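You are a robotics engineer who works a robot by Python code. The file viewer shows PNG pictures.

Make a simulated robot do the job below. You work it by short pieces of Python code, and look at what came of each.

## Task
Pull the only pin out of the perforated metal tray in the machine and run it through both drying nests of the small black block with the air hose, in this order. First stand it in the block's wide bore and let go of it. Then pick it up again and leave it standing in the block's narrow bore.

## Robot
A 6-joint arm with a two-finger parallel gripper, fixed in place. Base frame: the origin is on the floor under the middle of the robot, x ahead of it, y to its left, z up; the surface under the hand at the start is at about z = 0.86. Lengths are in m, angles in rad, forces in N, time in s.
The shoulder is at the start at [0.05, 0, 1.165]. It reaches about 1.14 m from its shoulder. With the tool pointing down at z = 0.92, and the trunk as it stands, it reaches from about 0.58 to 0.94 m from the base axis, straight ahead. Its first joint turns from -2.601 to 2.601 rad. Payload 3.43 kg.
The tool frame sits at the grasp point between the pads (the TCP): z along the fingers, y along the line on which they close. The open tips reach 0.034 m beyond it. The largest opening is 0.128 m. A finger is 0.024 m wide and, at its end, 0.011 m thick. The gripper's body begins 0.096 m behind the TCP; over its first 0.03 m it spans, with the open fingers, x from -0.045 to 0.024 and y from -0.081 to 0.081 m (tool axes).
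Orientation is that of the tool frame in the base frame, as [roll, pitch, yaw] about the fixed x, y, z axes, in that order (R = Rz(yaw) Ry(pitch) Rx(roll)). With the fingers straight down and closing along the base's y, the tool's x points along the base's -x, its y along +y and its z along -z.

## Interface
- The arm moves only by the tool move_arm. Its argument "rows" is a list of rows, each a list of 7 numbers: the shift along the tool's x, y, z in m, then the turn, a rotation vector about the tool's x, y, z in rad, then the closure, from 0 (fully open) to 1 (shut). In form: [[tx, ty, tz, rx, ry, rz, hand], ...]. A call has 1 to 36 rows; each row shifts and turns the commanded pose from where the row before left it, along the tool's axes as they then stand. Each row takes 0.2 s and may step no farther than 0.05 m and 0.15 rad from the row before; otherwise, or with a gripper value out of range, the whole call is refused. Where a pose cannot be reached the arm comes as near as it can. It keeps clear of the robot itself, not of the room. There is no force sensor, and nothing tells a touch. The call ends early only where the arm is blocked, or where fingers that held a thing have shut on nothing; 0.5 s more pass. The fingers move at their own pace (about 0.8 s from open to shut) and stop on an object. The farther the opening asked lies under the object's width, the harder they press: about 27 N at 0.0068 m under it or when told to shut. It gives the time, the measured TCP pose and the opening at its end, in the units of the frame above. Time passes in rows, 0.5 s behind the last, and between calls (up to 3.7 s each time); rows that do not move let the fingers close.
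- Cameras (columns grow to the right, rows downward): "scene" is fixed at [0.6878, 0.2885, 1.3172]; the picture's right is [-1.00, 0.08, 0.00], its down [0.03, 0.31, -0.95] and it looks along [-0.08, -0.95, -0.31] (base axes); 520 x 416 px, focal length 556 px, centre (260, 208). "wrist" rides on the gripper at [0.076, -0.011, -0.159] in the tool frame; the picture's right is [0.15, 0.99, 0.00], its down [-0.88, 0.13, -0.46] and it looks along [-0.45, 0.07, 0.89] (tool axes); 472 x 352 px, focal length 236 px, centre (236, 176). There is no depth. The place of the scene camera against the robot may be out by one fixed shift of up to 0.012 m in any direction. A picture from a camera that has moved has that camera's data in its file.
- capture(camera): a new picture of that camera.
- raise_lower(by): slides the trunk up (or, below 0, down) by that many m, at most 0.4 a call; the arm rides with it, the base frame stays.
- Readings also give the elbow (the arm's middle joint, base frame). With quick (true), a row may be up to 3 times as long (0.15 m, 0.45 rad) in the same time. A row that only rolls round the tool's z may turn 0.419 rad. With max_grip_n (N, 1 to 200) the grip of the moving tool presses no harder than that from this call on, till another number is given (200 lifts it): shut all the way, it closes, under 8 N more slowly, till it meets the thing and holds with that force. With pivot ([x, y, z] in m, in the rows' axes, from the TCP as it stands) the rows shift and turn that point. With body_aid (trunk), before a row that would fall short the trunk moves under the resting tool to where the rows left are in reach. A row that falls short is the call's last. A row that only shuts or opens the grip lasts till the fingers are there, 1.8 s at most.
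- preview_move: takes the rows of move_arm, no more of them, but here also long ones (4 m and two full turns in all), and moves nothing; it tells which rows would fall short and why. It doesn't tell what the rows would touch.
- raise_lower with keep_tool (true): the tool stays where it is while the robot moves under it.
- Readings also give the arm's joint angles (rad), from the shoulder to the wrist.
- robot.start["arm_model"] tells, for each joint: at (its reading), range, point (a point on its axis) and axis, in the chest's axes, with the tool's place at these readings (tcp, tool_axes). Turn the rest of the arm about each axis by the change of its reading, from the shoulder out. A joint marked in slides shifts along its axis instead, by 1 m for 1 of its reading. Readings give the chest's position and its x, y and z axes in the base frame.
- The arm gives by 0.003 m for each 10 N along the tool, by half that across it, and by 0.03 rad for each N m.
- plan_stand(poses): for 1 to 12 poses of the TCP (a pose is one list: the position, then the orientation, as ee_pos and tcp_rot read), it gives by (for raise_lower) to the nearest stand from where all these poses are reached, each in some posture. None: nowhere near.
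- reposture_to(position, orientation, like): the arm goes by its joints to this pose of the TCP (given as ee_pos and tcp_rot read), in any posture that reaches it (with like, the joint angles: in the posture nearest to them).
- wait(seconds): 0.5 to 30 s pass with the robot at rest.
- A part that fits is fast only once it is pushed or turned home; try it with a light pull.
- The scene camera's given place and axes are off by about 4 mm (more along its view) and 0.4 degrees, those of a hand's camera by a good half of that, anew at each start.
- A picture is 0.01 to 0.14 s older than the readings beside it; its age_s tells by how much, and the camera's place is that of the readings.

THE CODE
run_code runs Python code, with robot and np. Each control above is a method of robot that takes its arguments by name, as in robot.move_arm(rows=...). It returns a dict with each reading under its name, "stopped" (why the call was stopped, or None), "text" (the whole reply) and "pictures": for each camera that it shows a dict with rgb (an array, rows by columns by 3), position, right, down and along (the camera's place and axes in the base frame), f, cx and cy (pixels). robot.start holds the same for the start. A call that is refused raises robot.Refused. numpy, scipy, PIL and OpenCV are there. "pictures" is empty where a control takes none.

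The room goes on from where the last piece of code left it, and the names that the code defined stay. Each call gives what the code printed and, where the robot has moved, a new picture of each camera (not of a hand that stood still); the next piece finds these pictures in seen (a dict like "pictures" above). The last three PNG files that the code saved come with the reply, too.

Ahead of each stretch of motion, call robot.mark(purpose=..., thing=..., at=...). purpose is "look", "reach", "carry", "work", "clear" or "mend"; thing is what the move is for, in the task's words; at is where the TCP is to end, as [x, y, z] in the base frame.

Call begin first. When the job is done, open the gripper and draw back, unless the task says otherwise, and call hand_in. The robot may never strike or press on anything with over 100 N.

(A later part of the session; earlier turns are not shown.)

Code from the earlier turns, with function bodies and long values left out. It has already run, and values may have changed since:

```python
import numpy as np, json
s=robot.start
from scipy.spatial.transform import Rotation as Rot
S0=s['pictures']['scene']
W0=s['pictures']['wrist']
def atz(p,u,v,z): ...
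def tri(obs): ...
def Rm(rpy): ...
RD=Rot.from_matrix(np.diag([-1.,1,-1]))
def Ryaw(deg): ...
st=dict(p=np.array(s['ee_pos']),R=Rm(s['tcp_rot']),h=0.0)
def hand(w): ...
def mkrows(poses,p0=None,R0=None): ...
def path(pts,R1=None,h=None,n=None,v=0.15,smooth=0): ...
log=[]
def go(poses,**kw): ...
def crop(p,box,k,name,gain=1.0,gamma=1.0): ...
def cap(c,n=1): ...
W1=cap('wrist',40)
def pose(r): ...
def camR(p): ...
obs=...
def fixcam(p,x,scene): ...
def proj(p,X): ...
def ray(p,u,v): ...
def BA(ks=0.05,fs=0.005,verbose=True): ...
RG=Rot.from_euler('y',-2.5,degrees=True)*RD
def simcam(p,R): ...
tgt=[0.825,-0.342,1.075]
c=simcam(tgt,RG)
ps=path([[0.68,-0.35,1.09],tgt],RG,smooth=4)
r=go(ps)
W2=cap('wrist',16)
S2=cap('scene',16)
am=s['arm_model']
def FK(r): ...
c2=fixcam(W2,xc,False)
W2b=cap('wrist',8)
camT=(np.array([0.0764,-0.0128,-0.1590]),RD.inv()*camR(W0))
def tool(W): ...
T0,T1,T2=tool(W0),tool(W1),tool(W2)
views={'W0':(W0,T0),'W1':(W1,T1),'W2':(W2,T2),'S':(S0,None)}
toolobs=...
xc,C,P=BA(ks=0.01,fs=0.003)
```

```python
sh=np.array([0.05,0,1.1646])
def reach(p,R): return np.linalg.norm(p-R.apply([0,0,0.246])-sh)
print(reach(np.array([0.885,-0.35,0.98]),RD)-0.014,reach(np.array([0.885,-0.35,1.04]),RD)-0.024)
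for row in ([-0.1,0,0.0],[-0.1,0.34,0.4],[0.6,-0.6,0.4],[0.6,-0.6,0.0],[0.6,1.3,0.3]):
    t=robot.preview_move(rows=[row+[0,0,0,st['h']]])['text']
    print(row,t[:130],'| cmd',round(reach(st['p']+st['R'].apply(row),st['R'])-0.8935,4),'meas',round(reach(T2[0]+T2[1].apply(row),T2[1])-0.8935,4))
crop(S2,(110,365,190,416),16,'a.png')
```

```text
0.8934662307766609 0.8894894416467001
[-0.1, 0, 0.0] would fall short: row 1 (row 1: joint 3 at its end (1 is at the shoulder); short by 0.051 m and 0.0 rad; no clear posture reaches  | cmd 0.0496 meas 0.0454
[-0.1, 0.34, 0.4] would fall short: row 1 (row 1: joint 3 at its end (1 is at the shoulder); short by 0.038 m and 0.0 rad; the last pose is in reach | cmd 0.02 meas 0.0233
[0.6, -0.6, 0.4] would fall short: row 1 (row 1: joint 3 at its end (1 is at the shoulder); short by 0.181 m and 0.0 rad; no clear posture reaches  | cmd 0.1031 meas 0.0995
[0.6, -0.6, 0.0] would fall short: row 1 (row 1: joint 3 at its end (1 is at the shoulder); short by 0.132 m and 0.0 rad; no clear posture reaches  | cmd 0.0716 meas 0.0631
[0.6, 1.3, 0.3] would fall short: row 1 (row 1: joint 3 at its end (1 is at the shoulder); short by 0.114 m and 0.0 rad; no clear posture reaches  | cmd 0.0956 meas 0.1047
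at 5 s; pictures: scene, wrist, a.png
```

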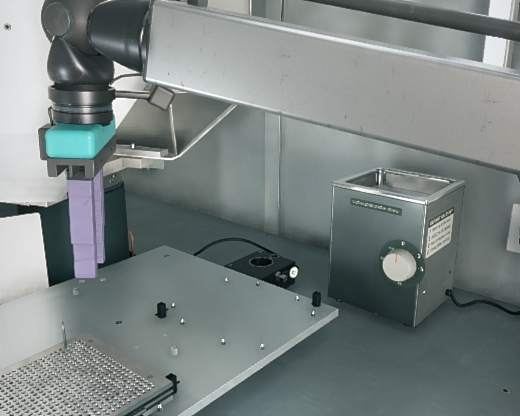

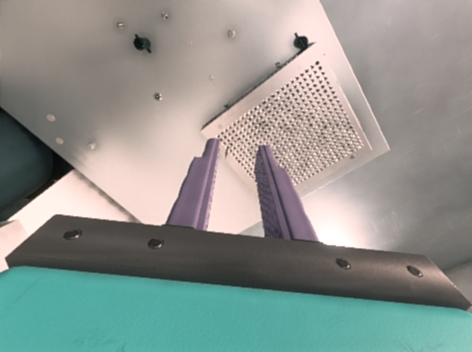

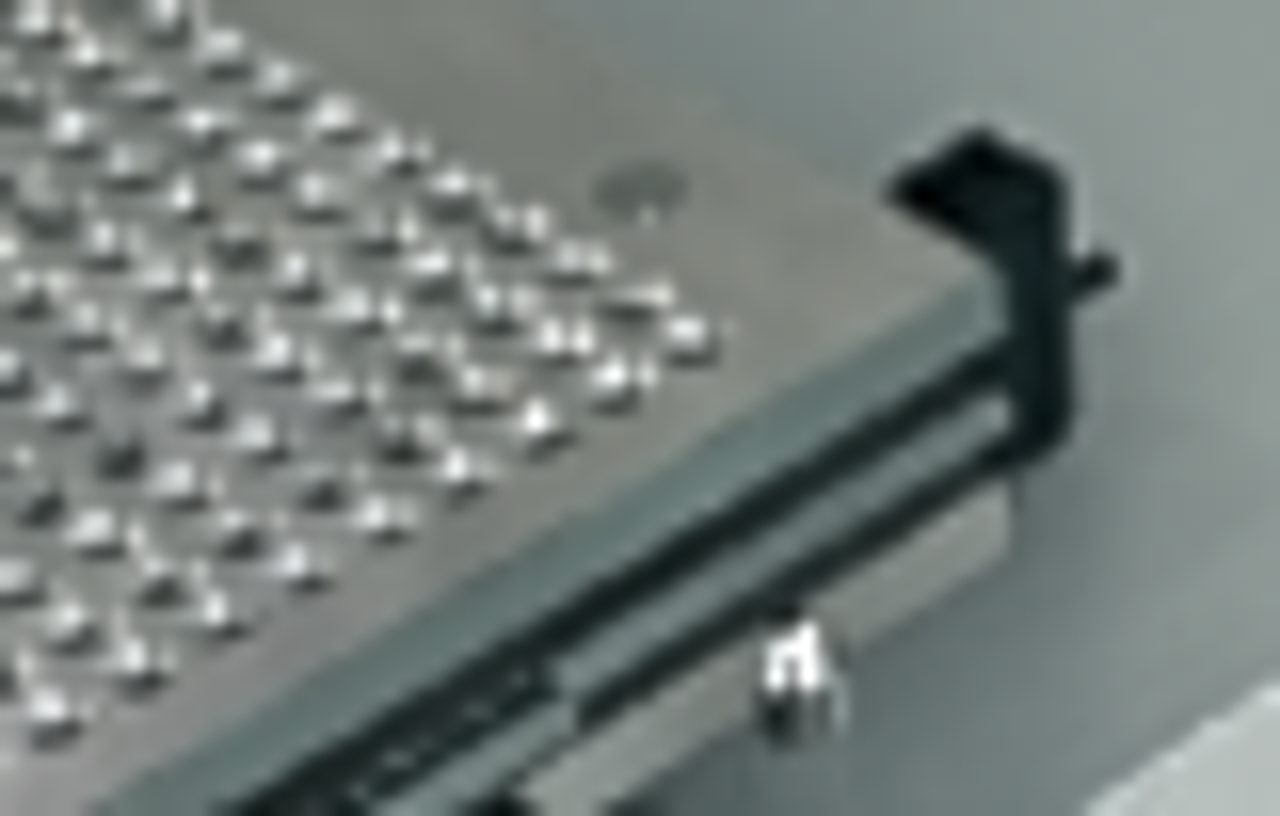

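```python
tgt=[0.8677,-0.3508,0.984]
ps=path([[0.8677,-0.3508,1.03],tgt],RG,smooth=4,n=7)
print(robot.preview_move(rows=mkrows(ps))['text'])
robot.mark(purpose="reach",thing="pin in the perforated tray",at=tgt)
r=go(ps)
def look(n=12):
    W=cap('wrist',n);S=cap('scene',n);T=tool(W)
    print('tool',T[0],(T[1]*RD.inv()).as_rotvec()); return W,S,T
W3,S3,T3=look()
for n in('pinfoot','pintip'): print(n,T3[1].inv().apply(P[n]-T3[0]))
crop(W3,(195,100,285,180),14,'a.png'); crop(S3,(30,290,110,365),14,'b.png')
```

```text
every row is in reach
cmd [ 0.8677 -0.3508  0.984 ] | meas [0.8685, -0.3523, 0.984] [3.139, 0.042, -3.14] roterr [0.0026 0.0016 0.0017] w 0.0315 stopped None j [0.412, 1.644, 0.0, 0.363, 0.019, -1.607, -0.41] [-0.64, 0.07]
tool [ 0.8679 -0.3516  0.9834] [ 0.0046 -0.0438 -0.0008]
pinfoot [0.0013 0.0019 0.0544]
pintip [-0.0004  0.0014  0.0169]
at 7 s; pictures: scene, wrist, a.png, b.png
```

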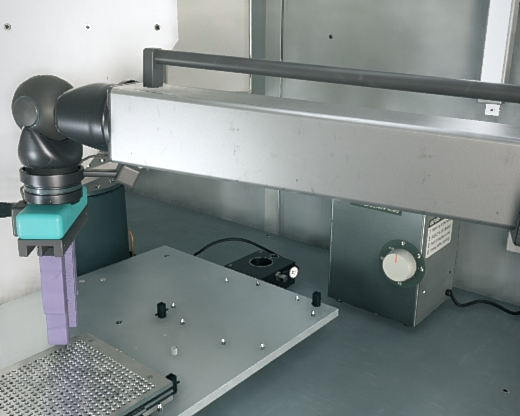

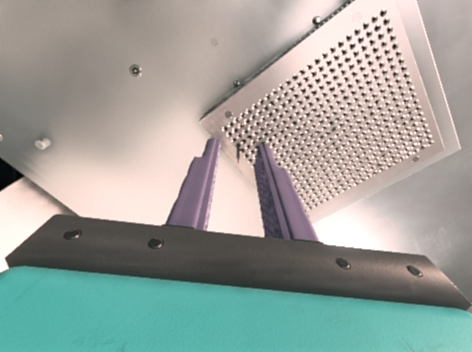

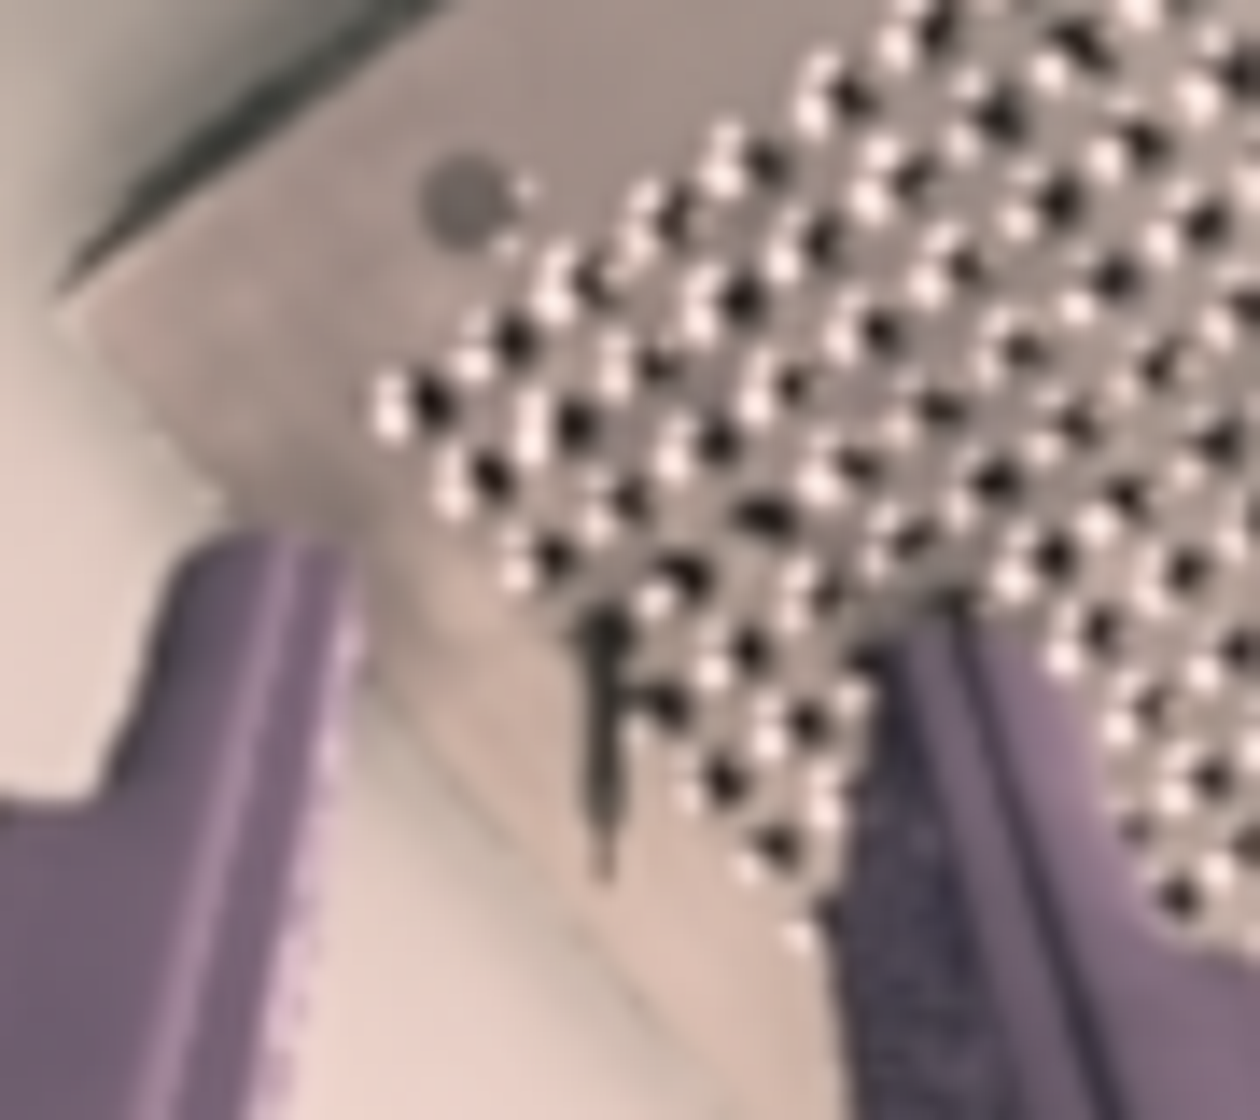

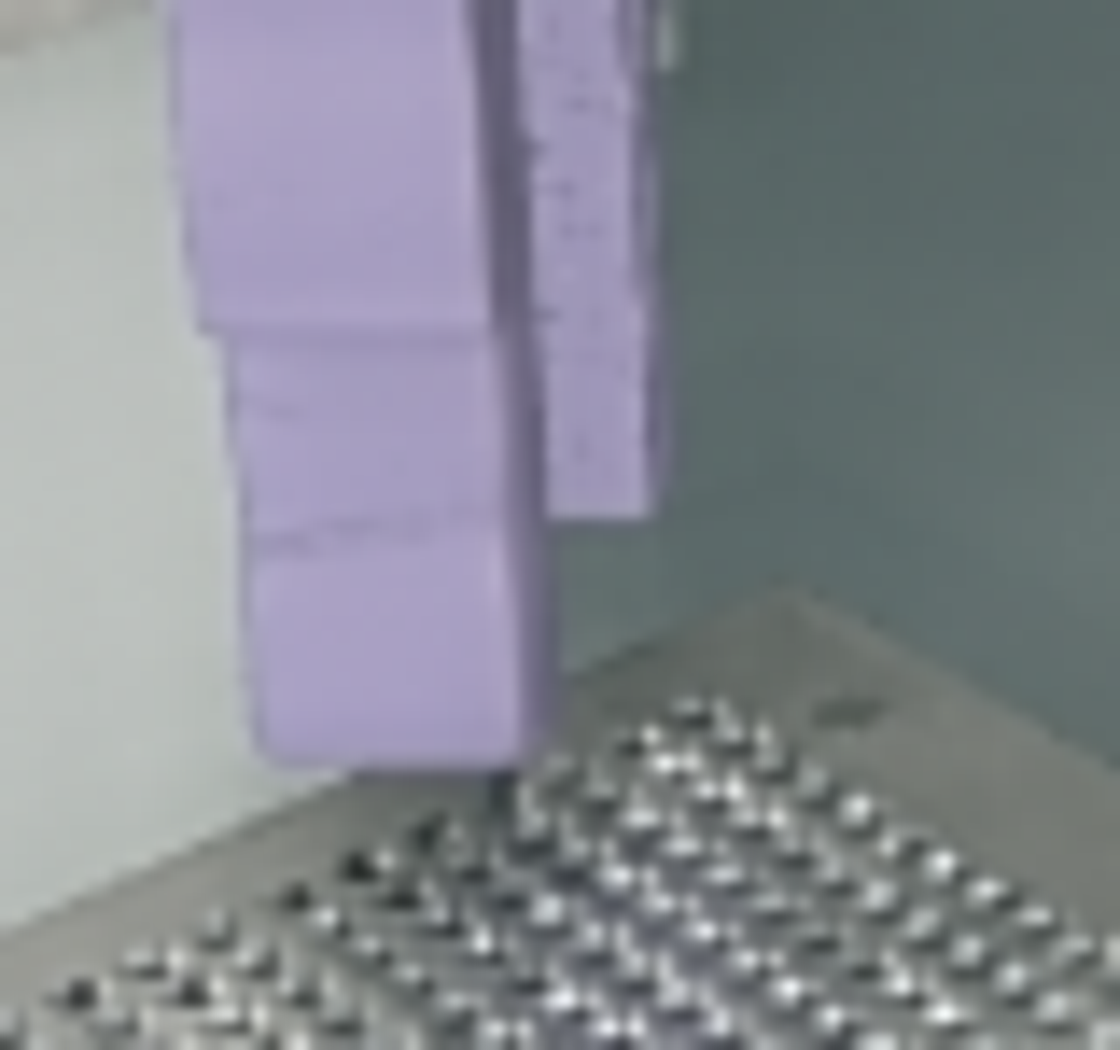

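```python
views['W3']=(W3,T3)
obs['pinfoot']['W3']=(238.2,145.2);obs['pintip']['W3']=(238.1,163.2);obs['trayd']['W3']=(228.3,114.4);obs['trayc']['W3']=(199,121.8);obs['scr2']['W3']=(135.7,70.8)
toolobs+= [('S',T3,(0,0.0268,0.034),(57.9,345)),('S',T3,(0.012,-0.0158,0.034),(76.6,327.1))]
xc,C,P=BA(ks=0.01,fs=0.003,verbose=False)
for n in('pinfoot','pintip','trayd','scr2'): print(n,P[n],T3[1].inv().apply(P[n]-T3[0]),{v:np.round(proj(C[v],P[n])-uv,1).tolist() for v,uv in obs[n].items()})
for t in((0.012,0,0.034),(0.0005,0,0.034),(0,0,0.017),(0.0013,0,0.0544)): print(t,proj(C['W3'],T3[0]+T3[1].apply(t)))
```

```text
cost 29.191747321639433 
x [ 0.0145  0.0037  0.0078  0.0097 -0.0011 -0.0001  0.0017 -0.0001  0.0019
  0.0012 -0.0092 -0.0032  0.0126 -0.0016 -0.0014 -0.0019] 
sd [0.0023 0.0023 0.003  0.0029 0.0027 0.0012 0.0007 0.0005 0.0013 0.0018
 0.0024 0.0026 0.0129 0.0066 0.0032 0.0032]
pinfoot [ 0.8688 -0.3512  0.9288] [0.0015 0.0002 0.0546] {'S': [0.2, 0.1], 'W2': [-0.4, -0.1], 'W3': [0.2, 0.3]}
pintip [ 0.8688 -0.3512  0.9667] [-0.0002  0.0003  0.0167] {'S': [0.2, 0.1], 'W2': [-0.2, 0.0], 'W3': [0.1, 0.1]}
trayd [ 0.8408 -0.3643  0.9292] [ 0.0294 -0.0129  0.0529] {'S': [-0.0, 0.0], 'W2': [-0.2, 0.0], 'W3': [0.1, -0.0]}
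scr2 [ 0.8202 -0.4525  0.9054] [ 0.0509 -0.1013  0.0754] {'S': [0.0, -0.0], 'W2': [-0.5, -0.1], 'W3': [0.3, 0.1]}
(0.012, 0, 0.034) [239.9771 142.016 ]
(0.0005, 0, 0.034) [237.9644 154.5025]
(0, 0, 0.017) [237.8378 162.8885]
(0.0013, 0, 0.0544) [238.1254 145.7239]
at 7 s; pictures: none, as the robot has not moved
```

```python
r=go([(st['p'],st['R'],1.0)])
W4,S4,T4=look(8)
crop(W4,(195,100,285,180),12,'c.png')
if r['gripper_width']>0.0003:
    tgt=st['p']+[0,0,0.042]
    ps=path([tgt],n=7)
    print(robot.preview_move(rows=mkrows(ps))['text'])
    robot.mark(purpose="work",thing="pull the pin out of the perforated tray",at=list(map(float,tgt)))
    r=go(ps)
    W5,S5,T5=look()
    crop(W5,(195,100,285,180),12,'a.png'); crop(S5,(25,280,105,360),14,'b.png')
```

```text
cmd [ 0.8677 -0.3508  0.984 ] | meas [0.8684, -0.3524, 0.9839] [3.139, 0.042, -3.14] roterr [0.0026 0.0016 0.0017] w 0.0017 stopped None j [0.412, 1.644, 0.0, 0.363, 0.019, -1.607, -0.41] [-0.64, 0.07]
tool [ 0.8677 -0.3517  0.9832] [ 0.0046 -0.044  -0.0008]
every row is in reach
cmd [ 0.8677 -0.3508  1.026 ] | meas [0.8677, -0.3511, 1.0266] [3.139, 0.042, -3.14] roterr [0.0026 0.0016 0.0017] w 0.0017 stopped None j [0.412, 1.691, 0.0, 0.368, 0.019, -1.655, -0.408] [-0.64, 0.07]
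tool [ 0.8687 -0.3515  1.0253] [ 0.0025 -0.0446 -0.0002]
at 10 s; pictures: scene, wrist, c.png, a.png, b.png
```

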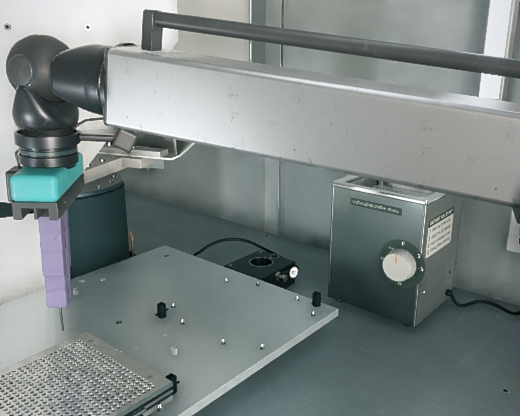

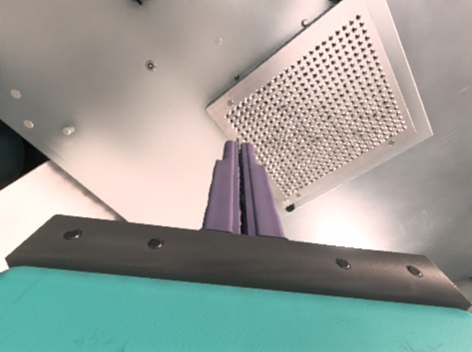

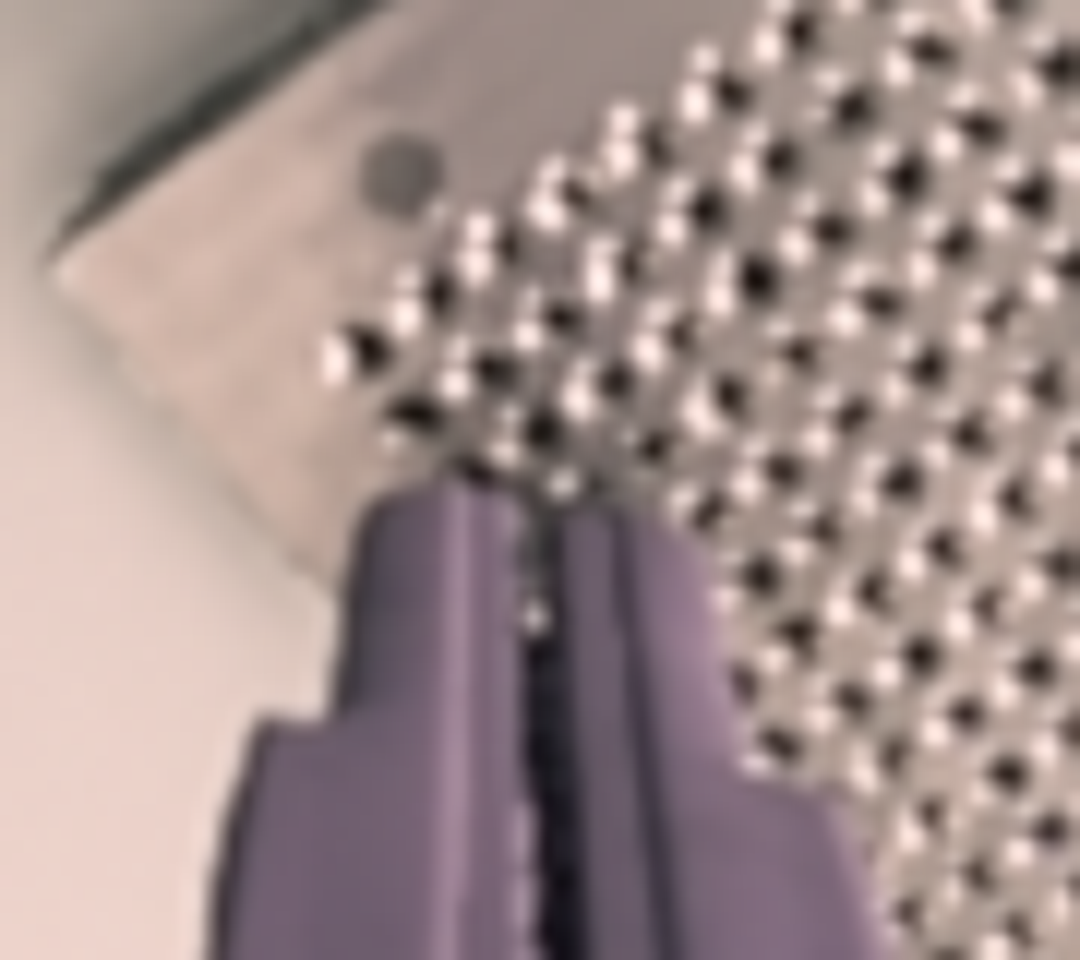

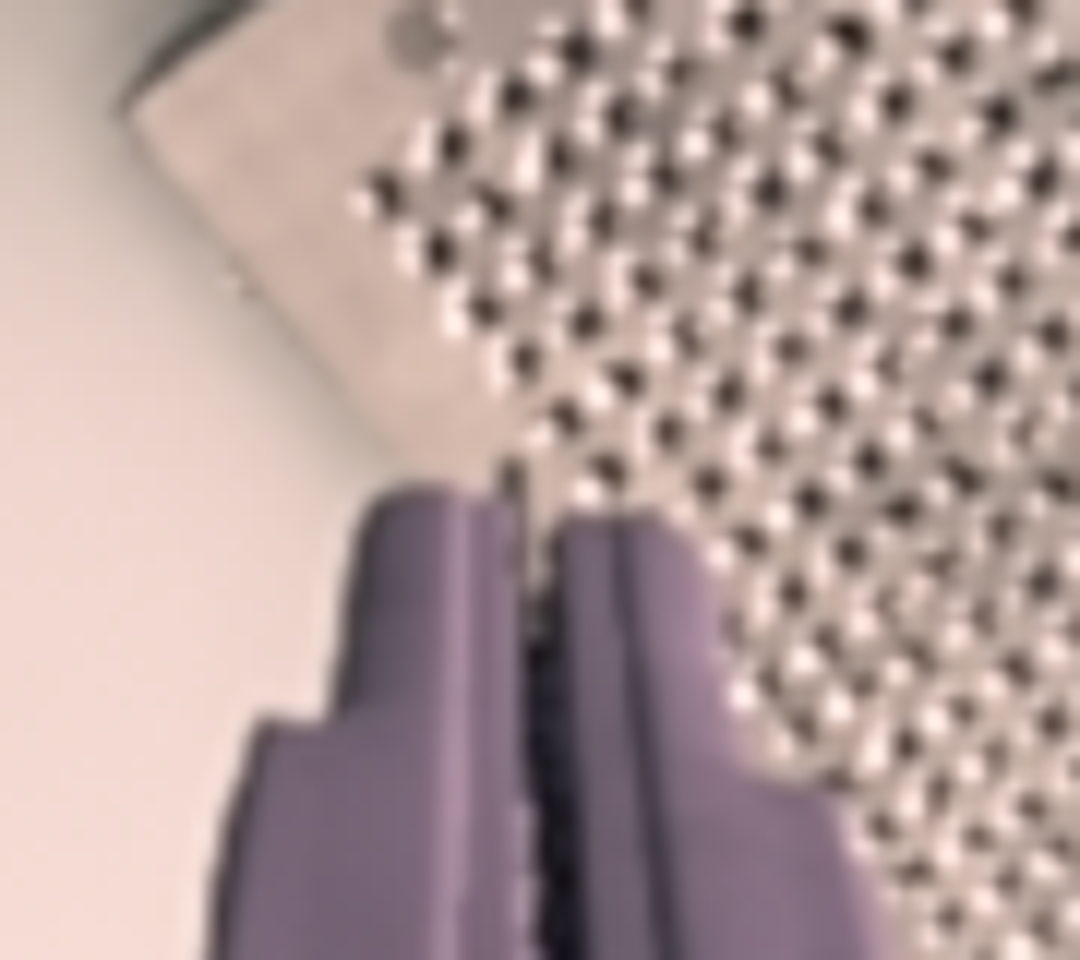

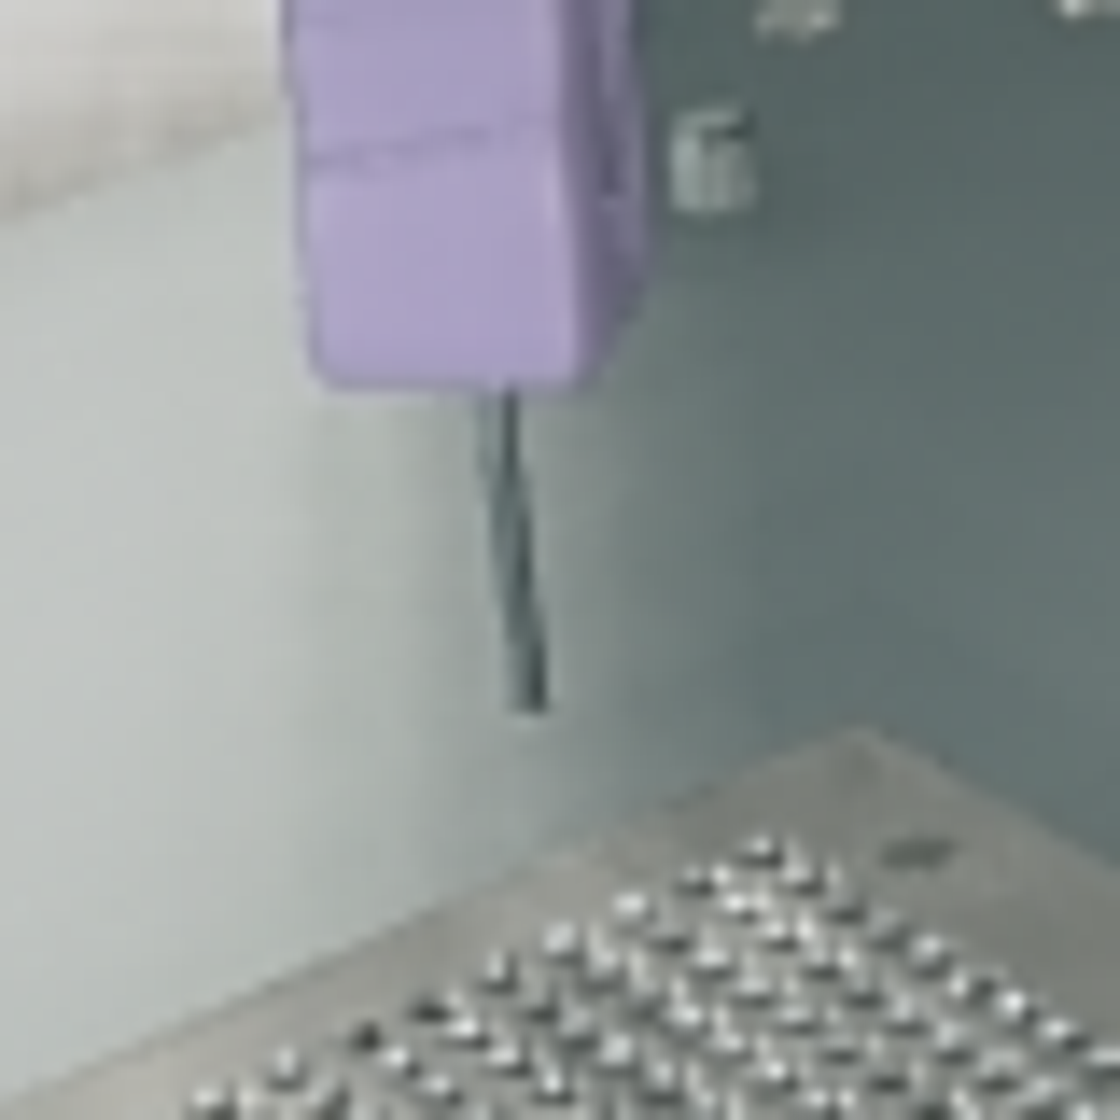

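```python
c5=fixcam(W5,xc,False)
X,e=tri([(C['S'],62.9,330.5),(c5,237.7,139.5)]); print(X,e,T5[1].inv().apply(X-T5[0]))
def inplane(cam,uv,T,y=0):
    o,d=ray(cam,*uv); o=T[1].inv().apply(o-T[0]); d=T[1].inv().apply(d); return o+d*(y-o[1])/d[1]
for uv in((62.9,330.5),(60.6,308.5)): 
    t=inplane(C['S'],uv,T5); print(t,T5[0]+T5[1].apply(t))
d=(S5['rgb']-S2['rgb']).mean(2)
np.set_printoptions(linewidth=200)
print(np.round(S5['rgb'].mean(2)[305:335,55:70]).astype(int))
```

```text
[ 0.8702 -0.3519  0.953 ] [array([-0.15, -0.03]), array([ 0.01, -0.19])] [ 0.0017 -0.0005  0.0722]
[0.002 0.    0.072] [ 0.8699 -0.3513  0.9533]
[0.0011 0.     0.0414] [ 0.8695 -0.3514  0.9839]
[[174 173 173 174 173 173 173 171 172 173 172 142 123 119 121]
 [170 170 170 170 170 171 170 170 170 170 163 133 119 127 121]
 [160 158 156 155 156 165 142 152 152 151 142 123 120 124 120]
 [173 162 163 154 139 136 100 139 143 140 134 128 127 124 121]
 [167 162 160 153 132 133  89 143 146 143 139 134 132 126 123]
 [165 161 159 158 136 134  88 147 146 141 139 134 132 128 125]
 [167 161 159 158 137 133  86 149 146 141 137 134 132 129 126]
 [166 161 160 158 131 130  83 148 148 143 139 135 133 131 127]
 [166 163 160 158 131 121  86 133 146 143 140 137 134 132 128]
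 [166 162 160 159 144 116  93 120 145 143 139 137 134 133 129]
 [167 164 161 159 148 112 102 119 147 143 139 137 135 133 127]
 [169 165 161 161 160 110 106 107 146 144 140 139 136 131 125]
 [169 165 160 159 162 111 109  94 148 147 141 137 135 131 125]
 [168 164 160 159 160 118 113  90 148 145 139 137 135 130 125]
 [167 163 159 159 161 123 112  86 148 144 139 137 134 129 125]
 [167 163 160 159 161 131 110  78 148 145 139 136 133 129 126]
 [167 163 161 160 162 138 107  81 138 144 140 136 133 131 126]
 [166 163 159 159 161 140 104  90 134 144 139 136 133 131 127]
 [165 162 159 158 159 151 104  93 122 144 138 135 134 132 128]
 [167 163 161 158 159 160 108  98 111 145 140 137 135 133 128]
 [168 164 160 158 157 158 114 101 102 145 141 138 135 133 128]
 [168 164 160 156 158 160 131 105  87 146 143 138 136 133 129]
 [167 163 160 158 159 159 131 104  80 148 143 138 136 132 128]
 [168 164 161 157 159 160 136 103  75 149 145 139 136 132 128]
 [167 164 161 159 160 161 138 104  72 148 145 140 135 131 127]
 [167 164 163 160 160 159 136 111  90 133 142 138 135 131 126]
 [167 163 161 159 159 158 157 159 148 145 142 136 134 131 128]
 [166 163 161 159 158 156 154 152 147 143 139 136 134 132 129]
 [167 164 161 159 157 155 153 148 145 143 140 138 136 133 130]
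 [167 164 161 158 156 154 154 151 148 146 142 139 136 134 131]]
at 10 s; pictures: none, as the robot has not moved
```

```python
o,d=ray(C['S'],178,40)
for y in(-0.45,-0.5,-0.6): print(o+d*(y-o[1])/d[1])
tgt=[0.610,-0.640,1.003]
ps=path([[0.70,-0.355,1.026],[0.625,-0.42,1.024],[0.615,-0.54,1.02],tgt],smooth=3,n=15)
print(np.array([p[0] for p in ps]))
print(robot.preview_move(rows=mkrows(ps))['text'])
robot.mark(purpose="carry",thing="pin to the block's wide bore",at=tgt)
r=go(ps)
W6,S6,T6=look(24)
crop(W6,(150,50,280,170),9,'a.png',gain=2.5,gamma=0.6); crop(S6,(215,205,310,295),12,'b.png',gain=1.5,gamma=0.8)
crop(W6,(175,70,255,160),12,'c.png',gain=9)
```

```text
[ 0.7173 -0.45    1.3   ]
[ 0.7204 -0.5     1.2993]
[ 0.7264 -0.6     1.2977]
[[ 0.8616 -0.351   1.026 ]
 [ 0.8444 -0.3514  1.026 ]
 [ 0.8179 -0.352   1.026 ]
 [ 0.7838 -0.3533  1.026 ]
 [ 0.7438 -0.3564  1.0259]
 [ 0.7006 -0.3661  1.0256]
 [ 0.6602 -0.3895  1.0249]
 [ 0.6326 -0.428   1.0237]
 [ 0.6206 -0.4731  1.0222]
 [ 0.6171 -0.5173  1.0201]
 [ 0.6144 -0.5572  1.0162]
 [ 0.6125 -0.591   1.0113]
 [ 0.6111 -0.6171  1.0069]
 [ 0.6103 -0.634   1.004 ]
 [ 0.61   -0.64    1.003 ]]
every row is in reach
cmd [ 0.61  -0.64   1.003] | meas [0.6105, -0.6402, 1.0032] [3.139, 0.042, -3.14] roterr [0.0026 0.0016 0.0017] w 0.0017 stopped None j [0.862, 1.67, 0.0, 0.328, 0.033, -1.646, -0.859] [-0.64, 0.07]
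tool [ 0.61   -0.6399  1.0026] [ 0.0014 -0.0422 -0.0013]
at 13 s; pictures: scene, wrist, a.png, b.png, c.png
```

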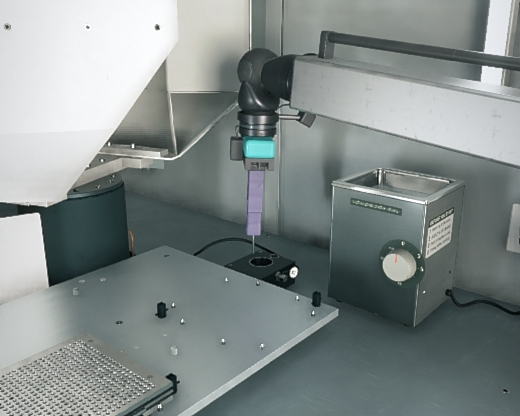

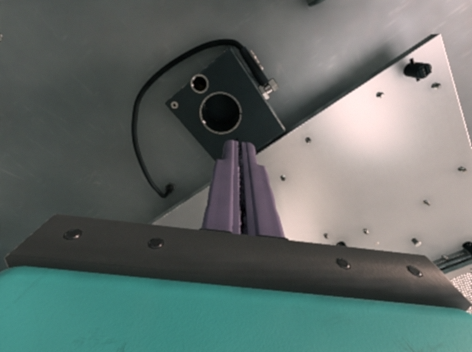

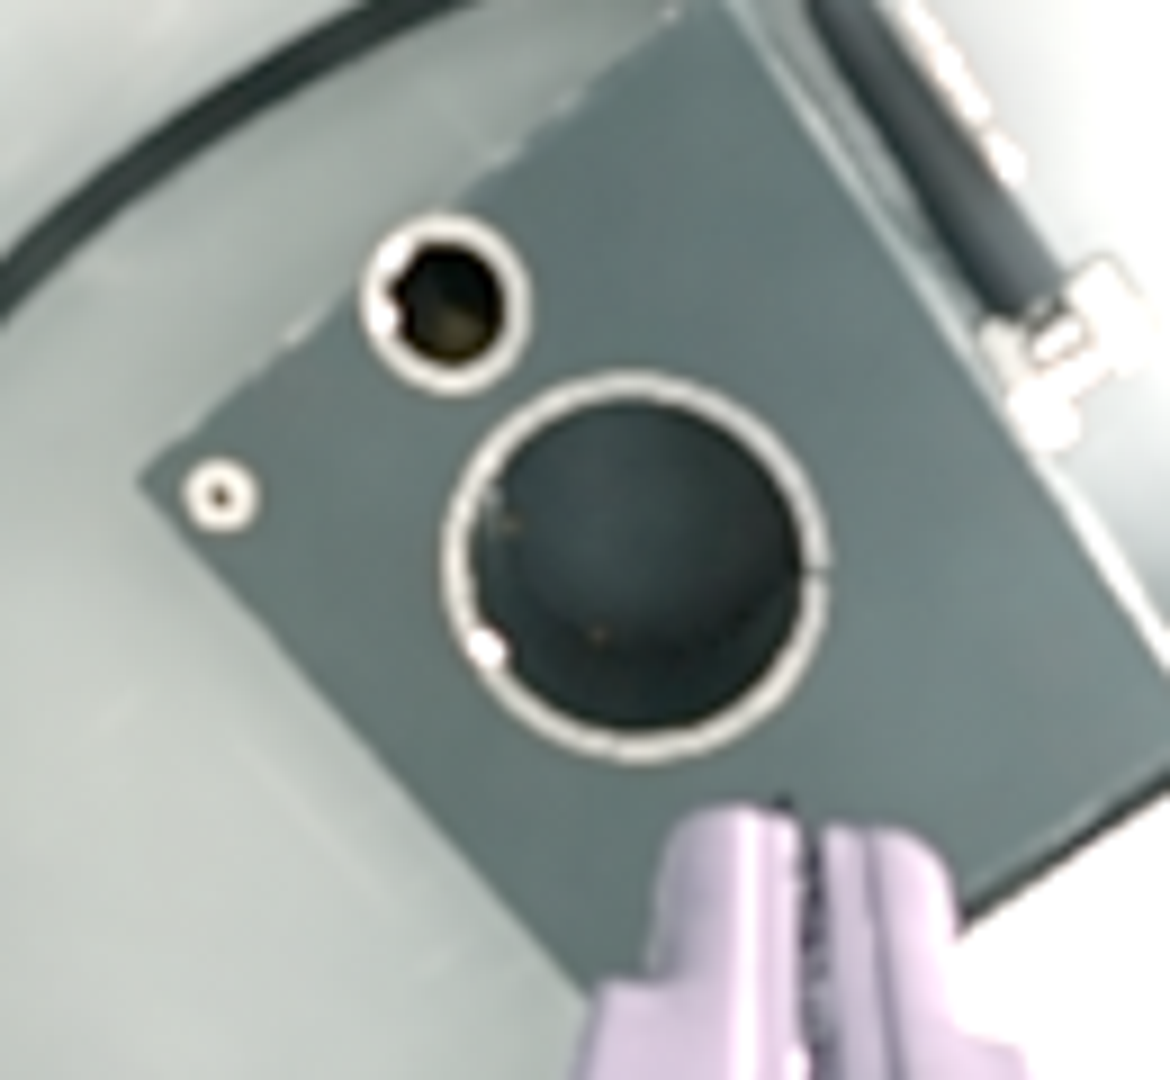

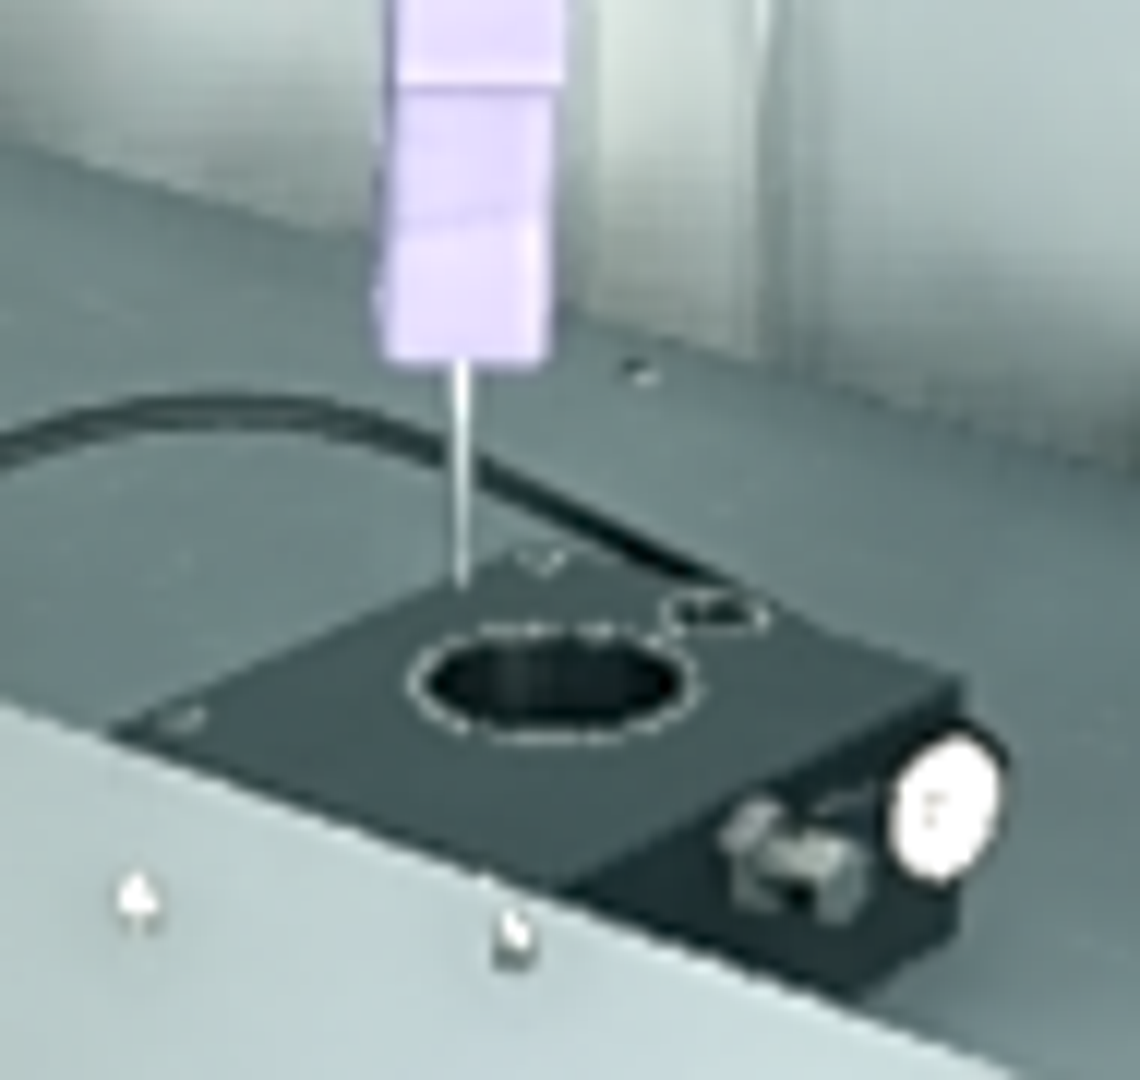

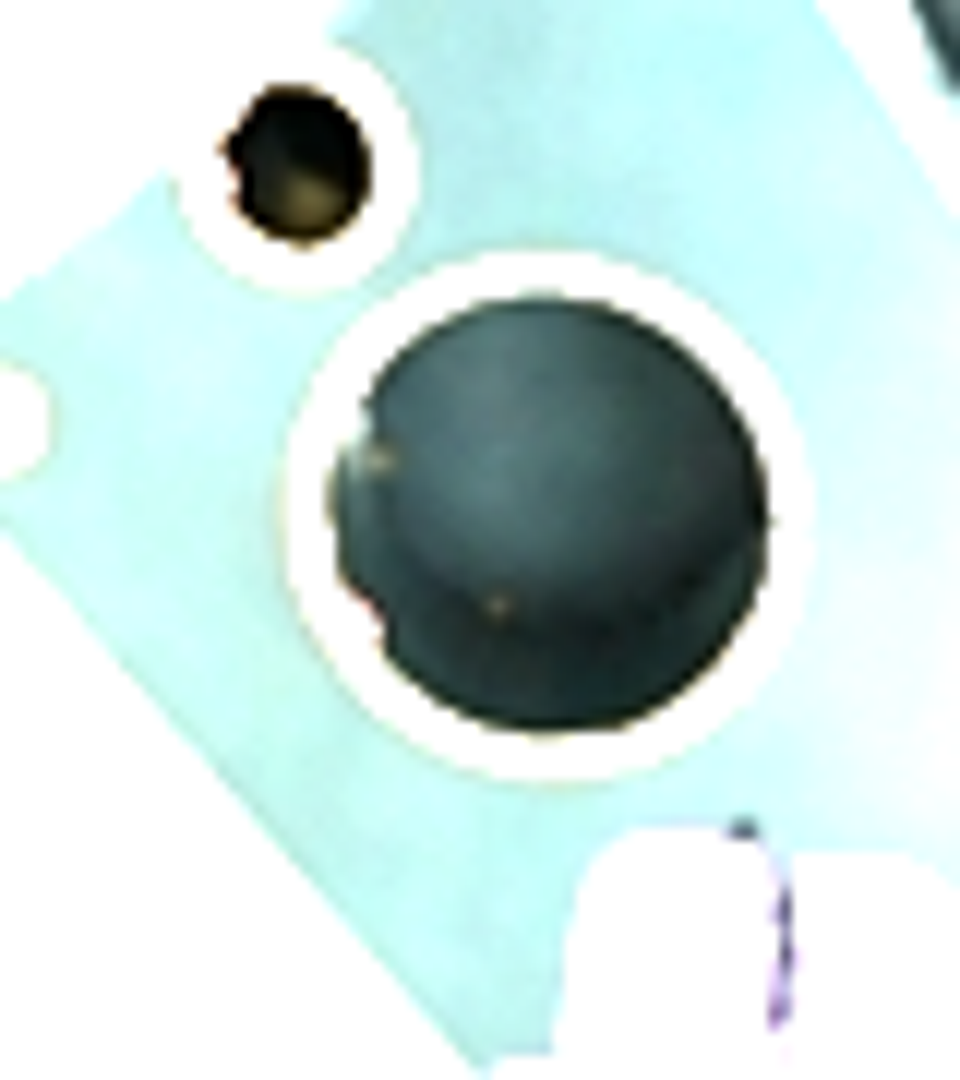

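```python
from scipy.ndimage import map_coordinates
from scipy.optimize import minimize
views['W6']=(W6,T6)
obs['wide']['W6']=(220.6,113.2);obs['narrow']['W6']=(199.6,83.9);obs['bs1']['W6']=(174.5,105.1)
obs['brass1']={'W1':(112.4,120.4),'W6':(216.6,120.3)}
obs['brass2']={'W1':(103,110.5),'W6':(206.7,108.3)}
obs['cA']['W6']=(440.5,33.7)
toolobs+=[('S',T6,(0,0.012,0.034),(253.9,235.4)),('S',T5,(0,0.012,0.034),(57.0,307.8))]
xc,C,P=BA(ks=0.01,fs=0.003,verbose=False)
for n in('wide','narrow','bs1','brass1','brass2','cA','screw'): print(n,P[n],P[n]-P['wide'],{v:np.round(proj(C[v],P[n])-uv,1).tolist() for v,uv in obs[n].items()})
def samp(img,uv): return map_coordinates(img,[uv[...,1]-.5,uv[...,0]-.5],order=3,mode='nearest')
def circ(c,rad,a=np.linspace(0,2*np.pi,120,endpoint=False)): return np.array(c)+rad*np.stack([np.cos(a),np.sin(a),0*a],-1)
g6=W6['rgb'].mean(2);g1=W1['rgb'].mean(2)
for n,r0 in(('wide',0.021),('narrow',0.008)):
    f=lambda x:-sum(np.minimum(samp(g,proj(C[v],circ(x[:3]/1000,x[3]/1000))),130).mean() for g,v in((g6,'W6'),(g1,'W1')))
    x0=np.r_[P[n],r0]*1000
    o=minimize(f,x0,method='Nelder-Mead',options=dict(initial_simplex=np.vstack([x0,x0+np.eye(4)*0.5]))); print(n,o.x)
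    print([(round(q*1000,1),int(np.median(samp(g6,proj(C['W6'],circ(o.x[:3]/1000,q)))))) for q in np.arange(r0-0.004,r0+0.003,0.0005)])
for dep in np.arange(0.018,0.046,0.002):
    print(round(dep,3),[round(samp(g6,proj(C['W6'],circ(P['wide']-[0,0,dep],0.020,np.radians(np.arange(a,a+40,2))))).mean(),2) for a in(-70,0,40)])
print('foot',inplane(C['S'],(253.5,253.8),T6),inplane(C['S'],(253.4,236),T6))
```

```text
cost 39.91059623879613 
x [ 0.013   0.0038  0.0083  0.0098  0.0005 -0.0002  0.0005 -0.0006  0.0015 -0.0012 -0.0039 -0.002   0.0101 -0.0011 -0.0016  0.0002] 
sd [0.0017 0.002  0.003  0.0025 0.0019 0.0011 0.0006 0.0005 0.0011 0.0017 0.0023 0.0017 0.0116 0.004  0.0033 0.0025]
wide [ 0.5947 -0.6615  0.904 ] [0. 0. 0.] {'S': [0.3, -0.2], 'W1': [0.5, 0.1], 'W6': [-0.3, 0.0]}
narrow [ 0.5679 -0.6855  0.9051] [-0.0268 -0.024   0.0011] {'S': [-0.2, -0.3], 'W1': [0.3, 0.2], 'W6': [-0.1, -0.4]}
bs1 [ 0.593  -0.7102  0.9052] [-0.0017 -0.0487  0.0012] {'S': [0.1, -0.2], 'W1': [0.6, 0.0], 'W6': [-0.2, -0.0]}
brass1 [ 0.6132 -0.6663  0.8707] [ 0.0185 -0.0048 -0.0333] {'W1': [0.0, -0.3], 'W6': [-0.0, 0.2]}
brass2 [ 0.6    -0.6796  0.8709] [ 0.0053 -0.0181 -0.0331] {'W1': [-0.0, 0.1], 'W6': [0.0, -0.1]}
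cA [ 0.4927 -0.4701  0.9028] [-0.102   0.1914 -0.0012] {'S': [-0.8, -0.0], 'W1': [0.2, 0.1], 'W6': [-0.0, -0.3]}
screw [ 0.3001 -0.3155  0.8574] [-0.2945  0.346  -0.0466] {'S': [-0.0, -0.0], 'W0': [0.0, -0.0]}
wide [ 594.7342 -660.8753  906.0662   21.5097]
[(np.float64(17.0), 6), (np.float64(17.5), 6), (np.float64(18.0), 5), (np.float64(18.5), 4), (np.float64(19.0), 9), (np.float64(19.5), 19), (np.float64(20.0), 37), (np.float64(20.5), 56), (np.float64(21.0), 71), (np.float64(21.5), 77), (np.float64(22.0), 70), (np.float64(22.5), 56), (np.float64(23.0), 40), (np.float64(23.5), 30)]
narrow [ 567.9056 -685.1099  906.4799    8.0959]
[(np.float64(4.0), 1), (np.float64(4.5), 0), (np.float64(5.0), 0), (np.float64(5.5), 0), (np.float64(6.0), 9), (np.float64(6.5), 28), (np.float64(7.0), 53), (np.float64(7.5), 73), (np.float64(8.0), 86), (np.float64(8.5), 82), (np.float64(9.0), 65), (np.float64(9.5), 48), (np.float64(10.0), 33), (np.float64(10.5), 25)]
0.018 [np.float64(7.62), np.float64(3.94), np.float64(5.11)]
0.02 [np.float64(7.65), np.float64(3.84), np.float64(5.13)]
0.022 [np.float64(7.72), np.float64(3.79), np.float64(5.06)]
0.024 [np.float64(7.69), np.float64(3.72), np.float64(4.87)]
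0.026 [np.float64(7.55), np.float64(3.59), np.float64(4.54)]
0.028 [np.float64(7.38), np.float64(3.4), np.float64(4.13)]
0.03 [np.float64(7.25), np.float64(3.24), np.float64(3.72)]
0.032 [np.float64(7.3), np.float64(3.19), np.float64(3.39)]
0.034 [np.float64(7.65), np.float64(3.28), np.float64(3.18)]
0.036 [np.float64(8.23), np.float64(3.44), np.float64(3.11)]
0.038 [np.float64(8.82), np.float64(3.68), np.float64(3.16)]
0.04 [np.float64(9.23), np.float64(3.97), np.float64(3.3)]
0.042 [np.float64(9.41), np.float64(4.28), np.float64(3.5)]
0.044 [np.float64(9.43), np.float64(4.56), np.float64(3.7)]
foot [0.0023 0.     0.073 ] [0.0008 0.     0.039 ]
at 13 s; pictures: none, as the robot has not moved
```

```python
tgt=[0.5937,-0.6612,0.9428]
ps=path([[0.5937,-0.6612,0.992],[0.5937,-0.6612,0.975],tgt],smooth=3,n=10)
print(np.array([p[0] for p in ps]))
print(robot.preview_move(rows=mkrows(ps))['text'])
robot.mark(purpose="carry",thing="pin into the block's wide bore",at=tgt)
r=go(ps)
W7,S7,T7=look(16)
crop(W7,(190,90,290,190),10,'a.png',gain=2.0,gamma=0.6); crop(S7,(230,225,300,285),16,'b.png',gain=1.5,gamma=0.8)
```

```text
[[ 0.6088 -0.6416  1.0022]
 [ 0.6056 -0.6458  1.    ]
 [ 0.6008 -0.6519  0.9966]
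 [ 0.5956 -0.6587  0.991 ]
 [ 0.5937 -0.6612  0.9807]
 [ 0.5937 -0.6612  0.9695]
 [ 0.5937 -0.6612  0.9592]
 [ 0.5937 -0.6612  0.9507]
 [ 0.5937 -0.6612  0.9449]
 [ 0.5937 -0.6612  0.9428]]
every row is in reach
cmd [ 0.5937 -0.6612  0.9428] | meas [0.5934, -0.6615, 0.9403] [3.139, 0.042, -3.14] roterr [0.0026 0.0016 0.0017] w 0.0017 stopped None j [0.892, 1.597, 0.0, 0.332, 0.035, -1.574, -0.892] [-0.64, 0.07]
tool [ 0.5941 -0.6599  0.9425] [ 0.0031 -0.0423 -0.0006]
at 16 s; pictures: scene, wrist, a.png, b.png
```

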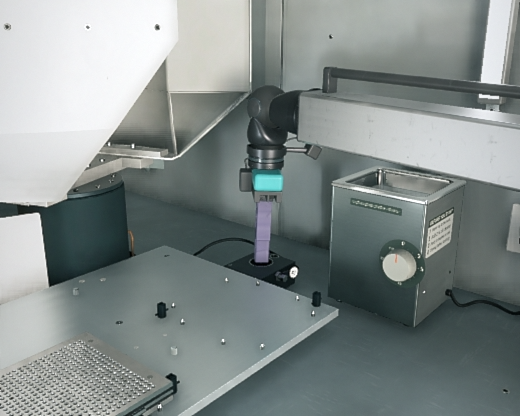

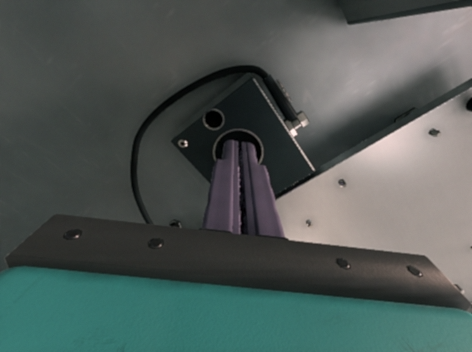

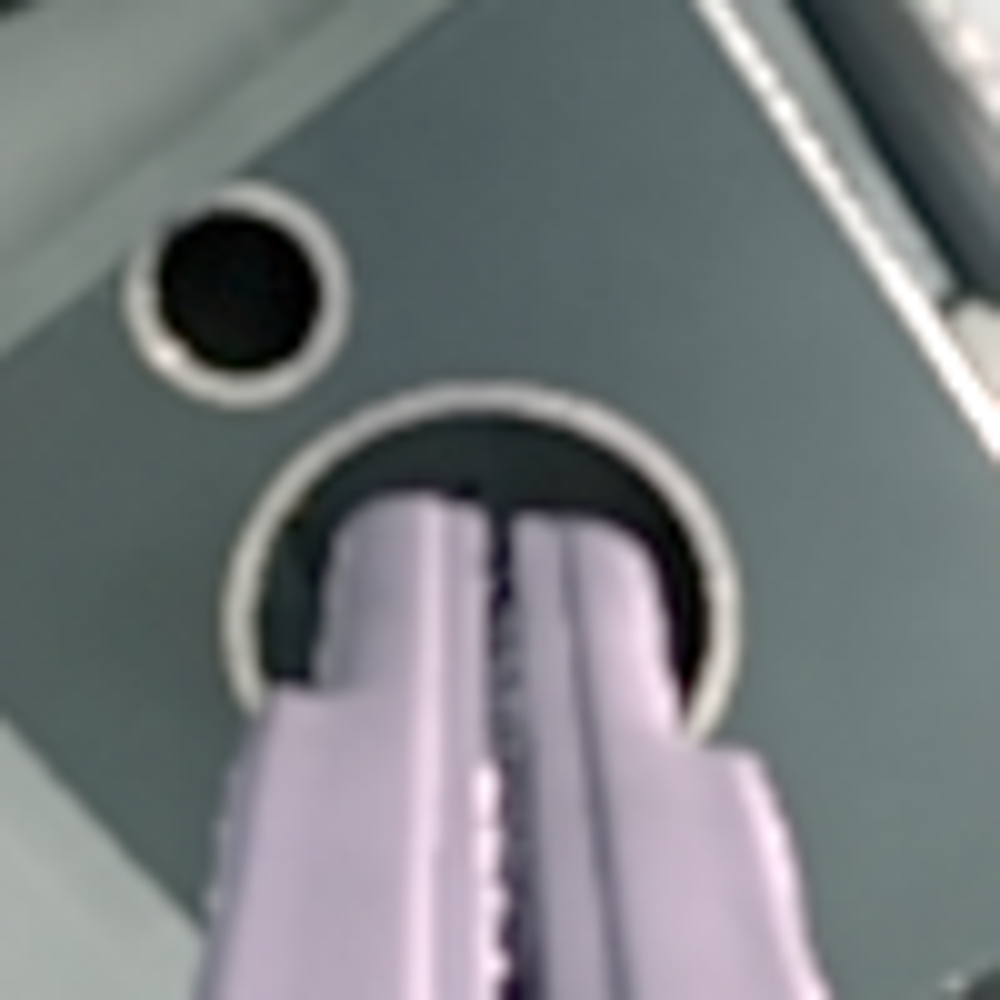

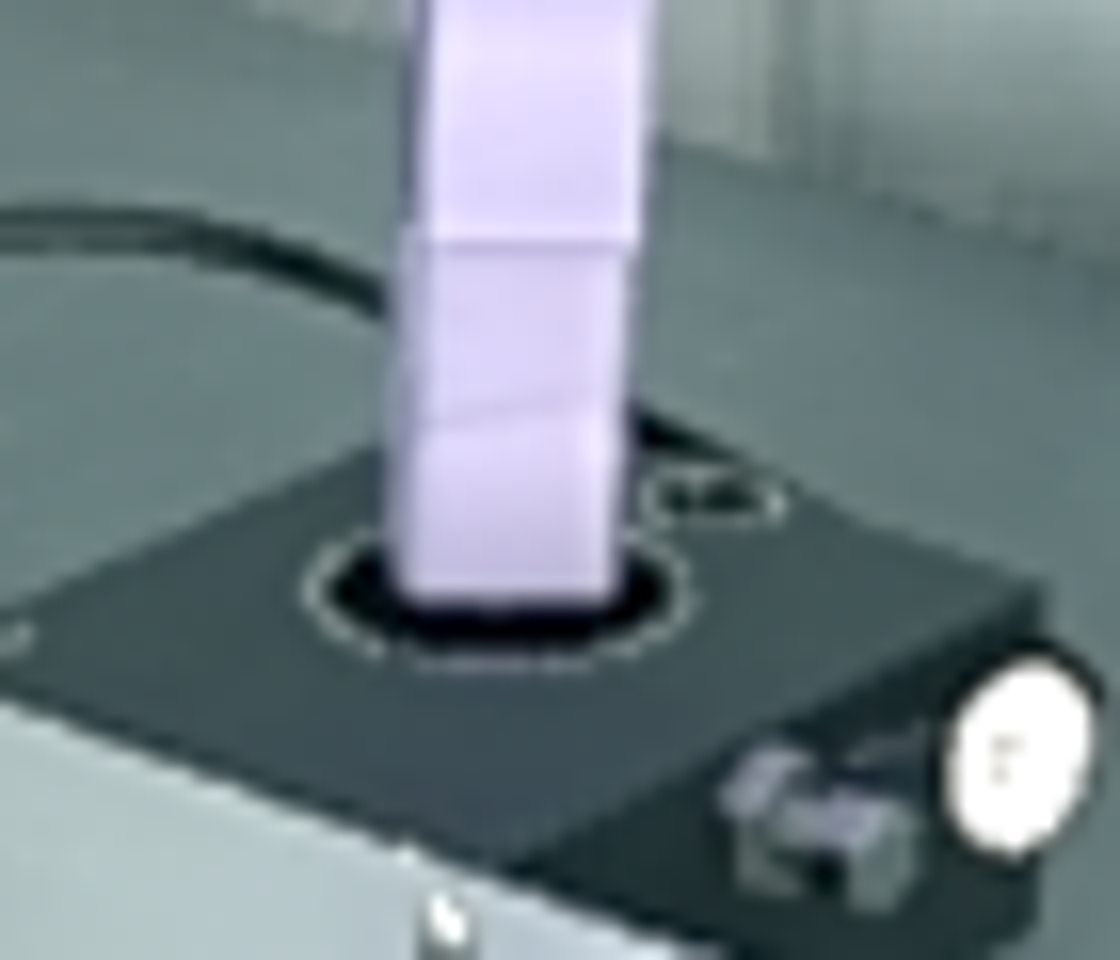

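```python
print(FK(log[-1])[0],FK(log[-2])[0])
p=st['p']-[0,0,0.0009]
robot.mark(purpose="clear",thing="let go of the pin in the wide bore",at=list(map(float,p)))
r=go([(p,RG,1.0),(p,RG,1.0),(p,RG,1.0),(p,RG,hand(0.06))])
W8,S8,T8=look(16)
crop(W8,(180,90,300,200),9,'a.png',gain=2.0,gamma=0.6); crop(S8,(230,225,300,285),16,'b.png',gain=1.5,gamma=0.8)
```

```text
[ 0.595  -0.6617  0.9411] [ 0.6092 -0.6397  1.0028]
cmd [ 0.5937 -0.6612  0.9419] | meas [0.5931, -0.6616, 0.9402] [3.139, 0.042, -3.14] roterr [0.0026 0.0016 0.0017] w 0.06 stopped None j [0.892, 1.597, 0.0, 0.33, 0.035, -1.574, -0.892] [-0.64, 0.07]
tool [ 0.5938 -0.66    0.9424] [ 0.0031 -0.0426 -0.0006]
at 17 s; pictures: scene, wrist, a.png, b.png
```

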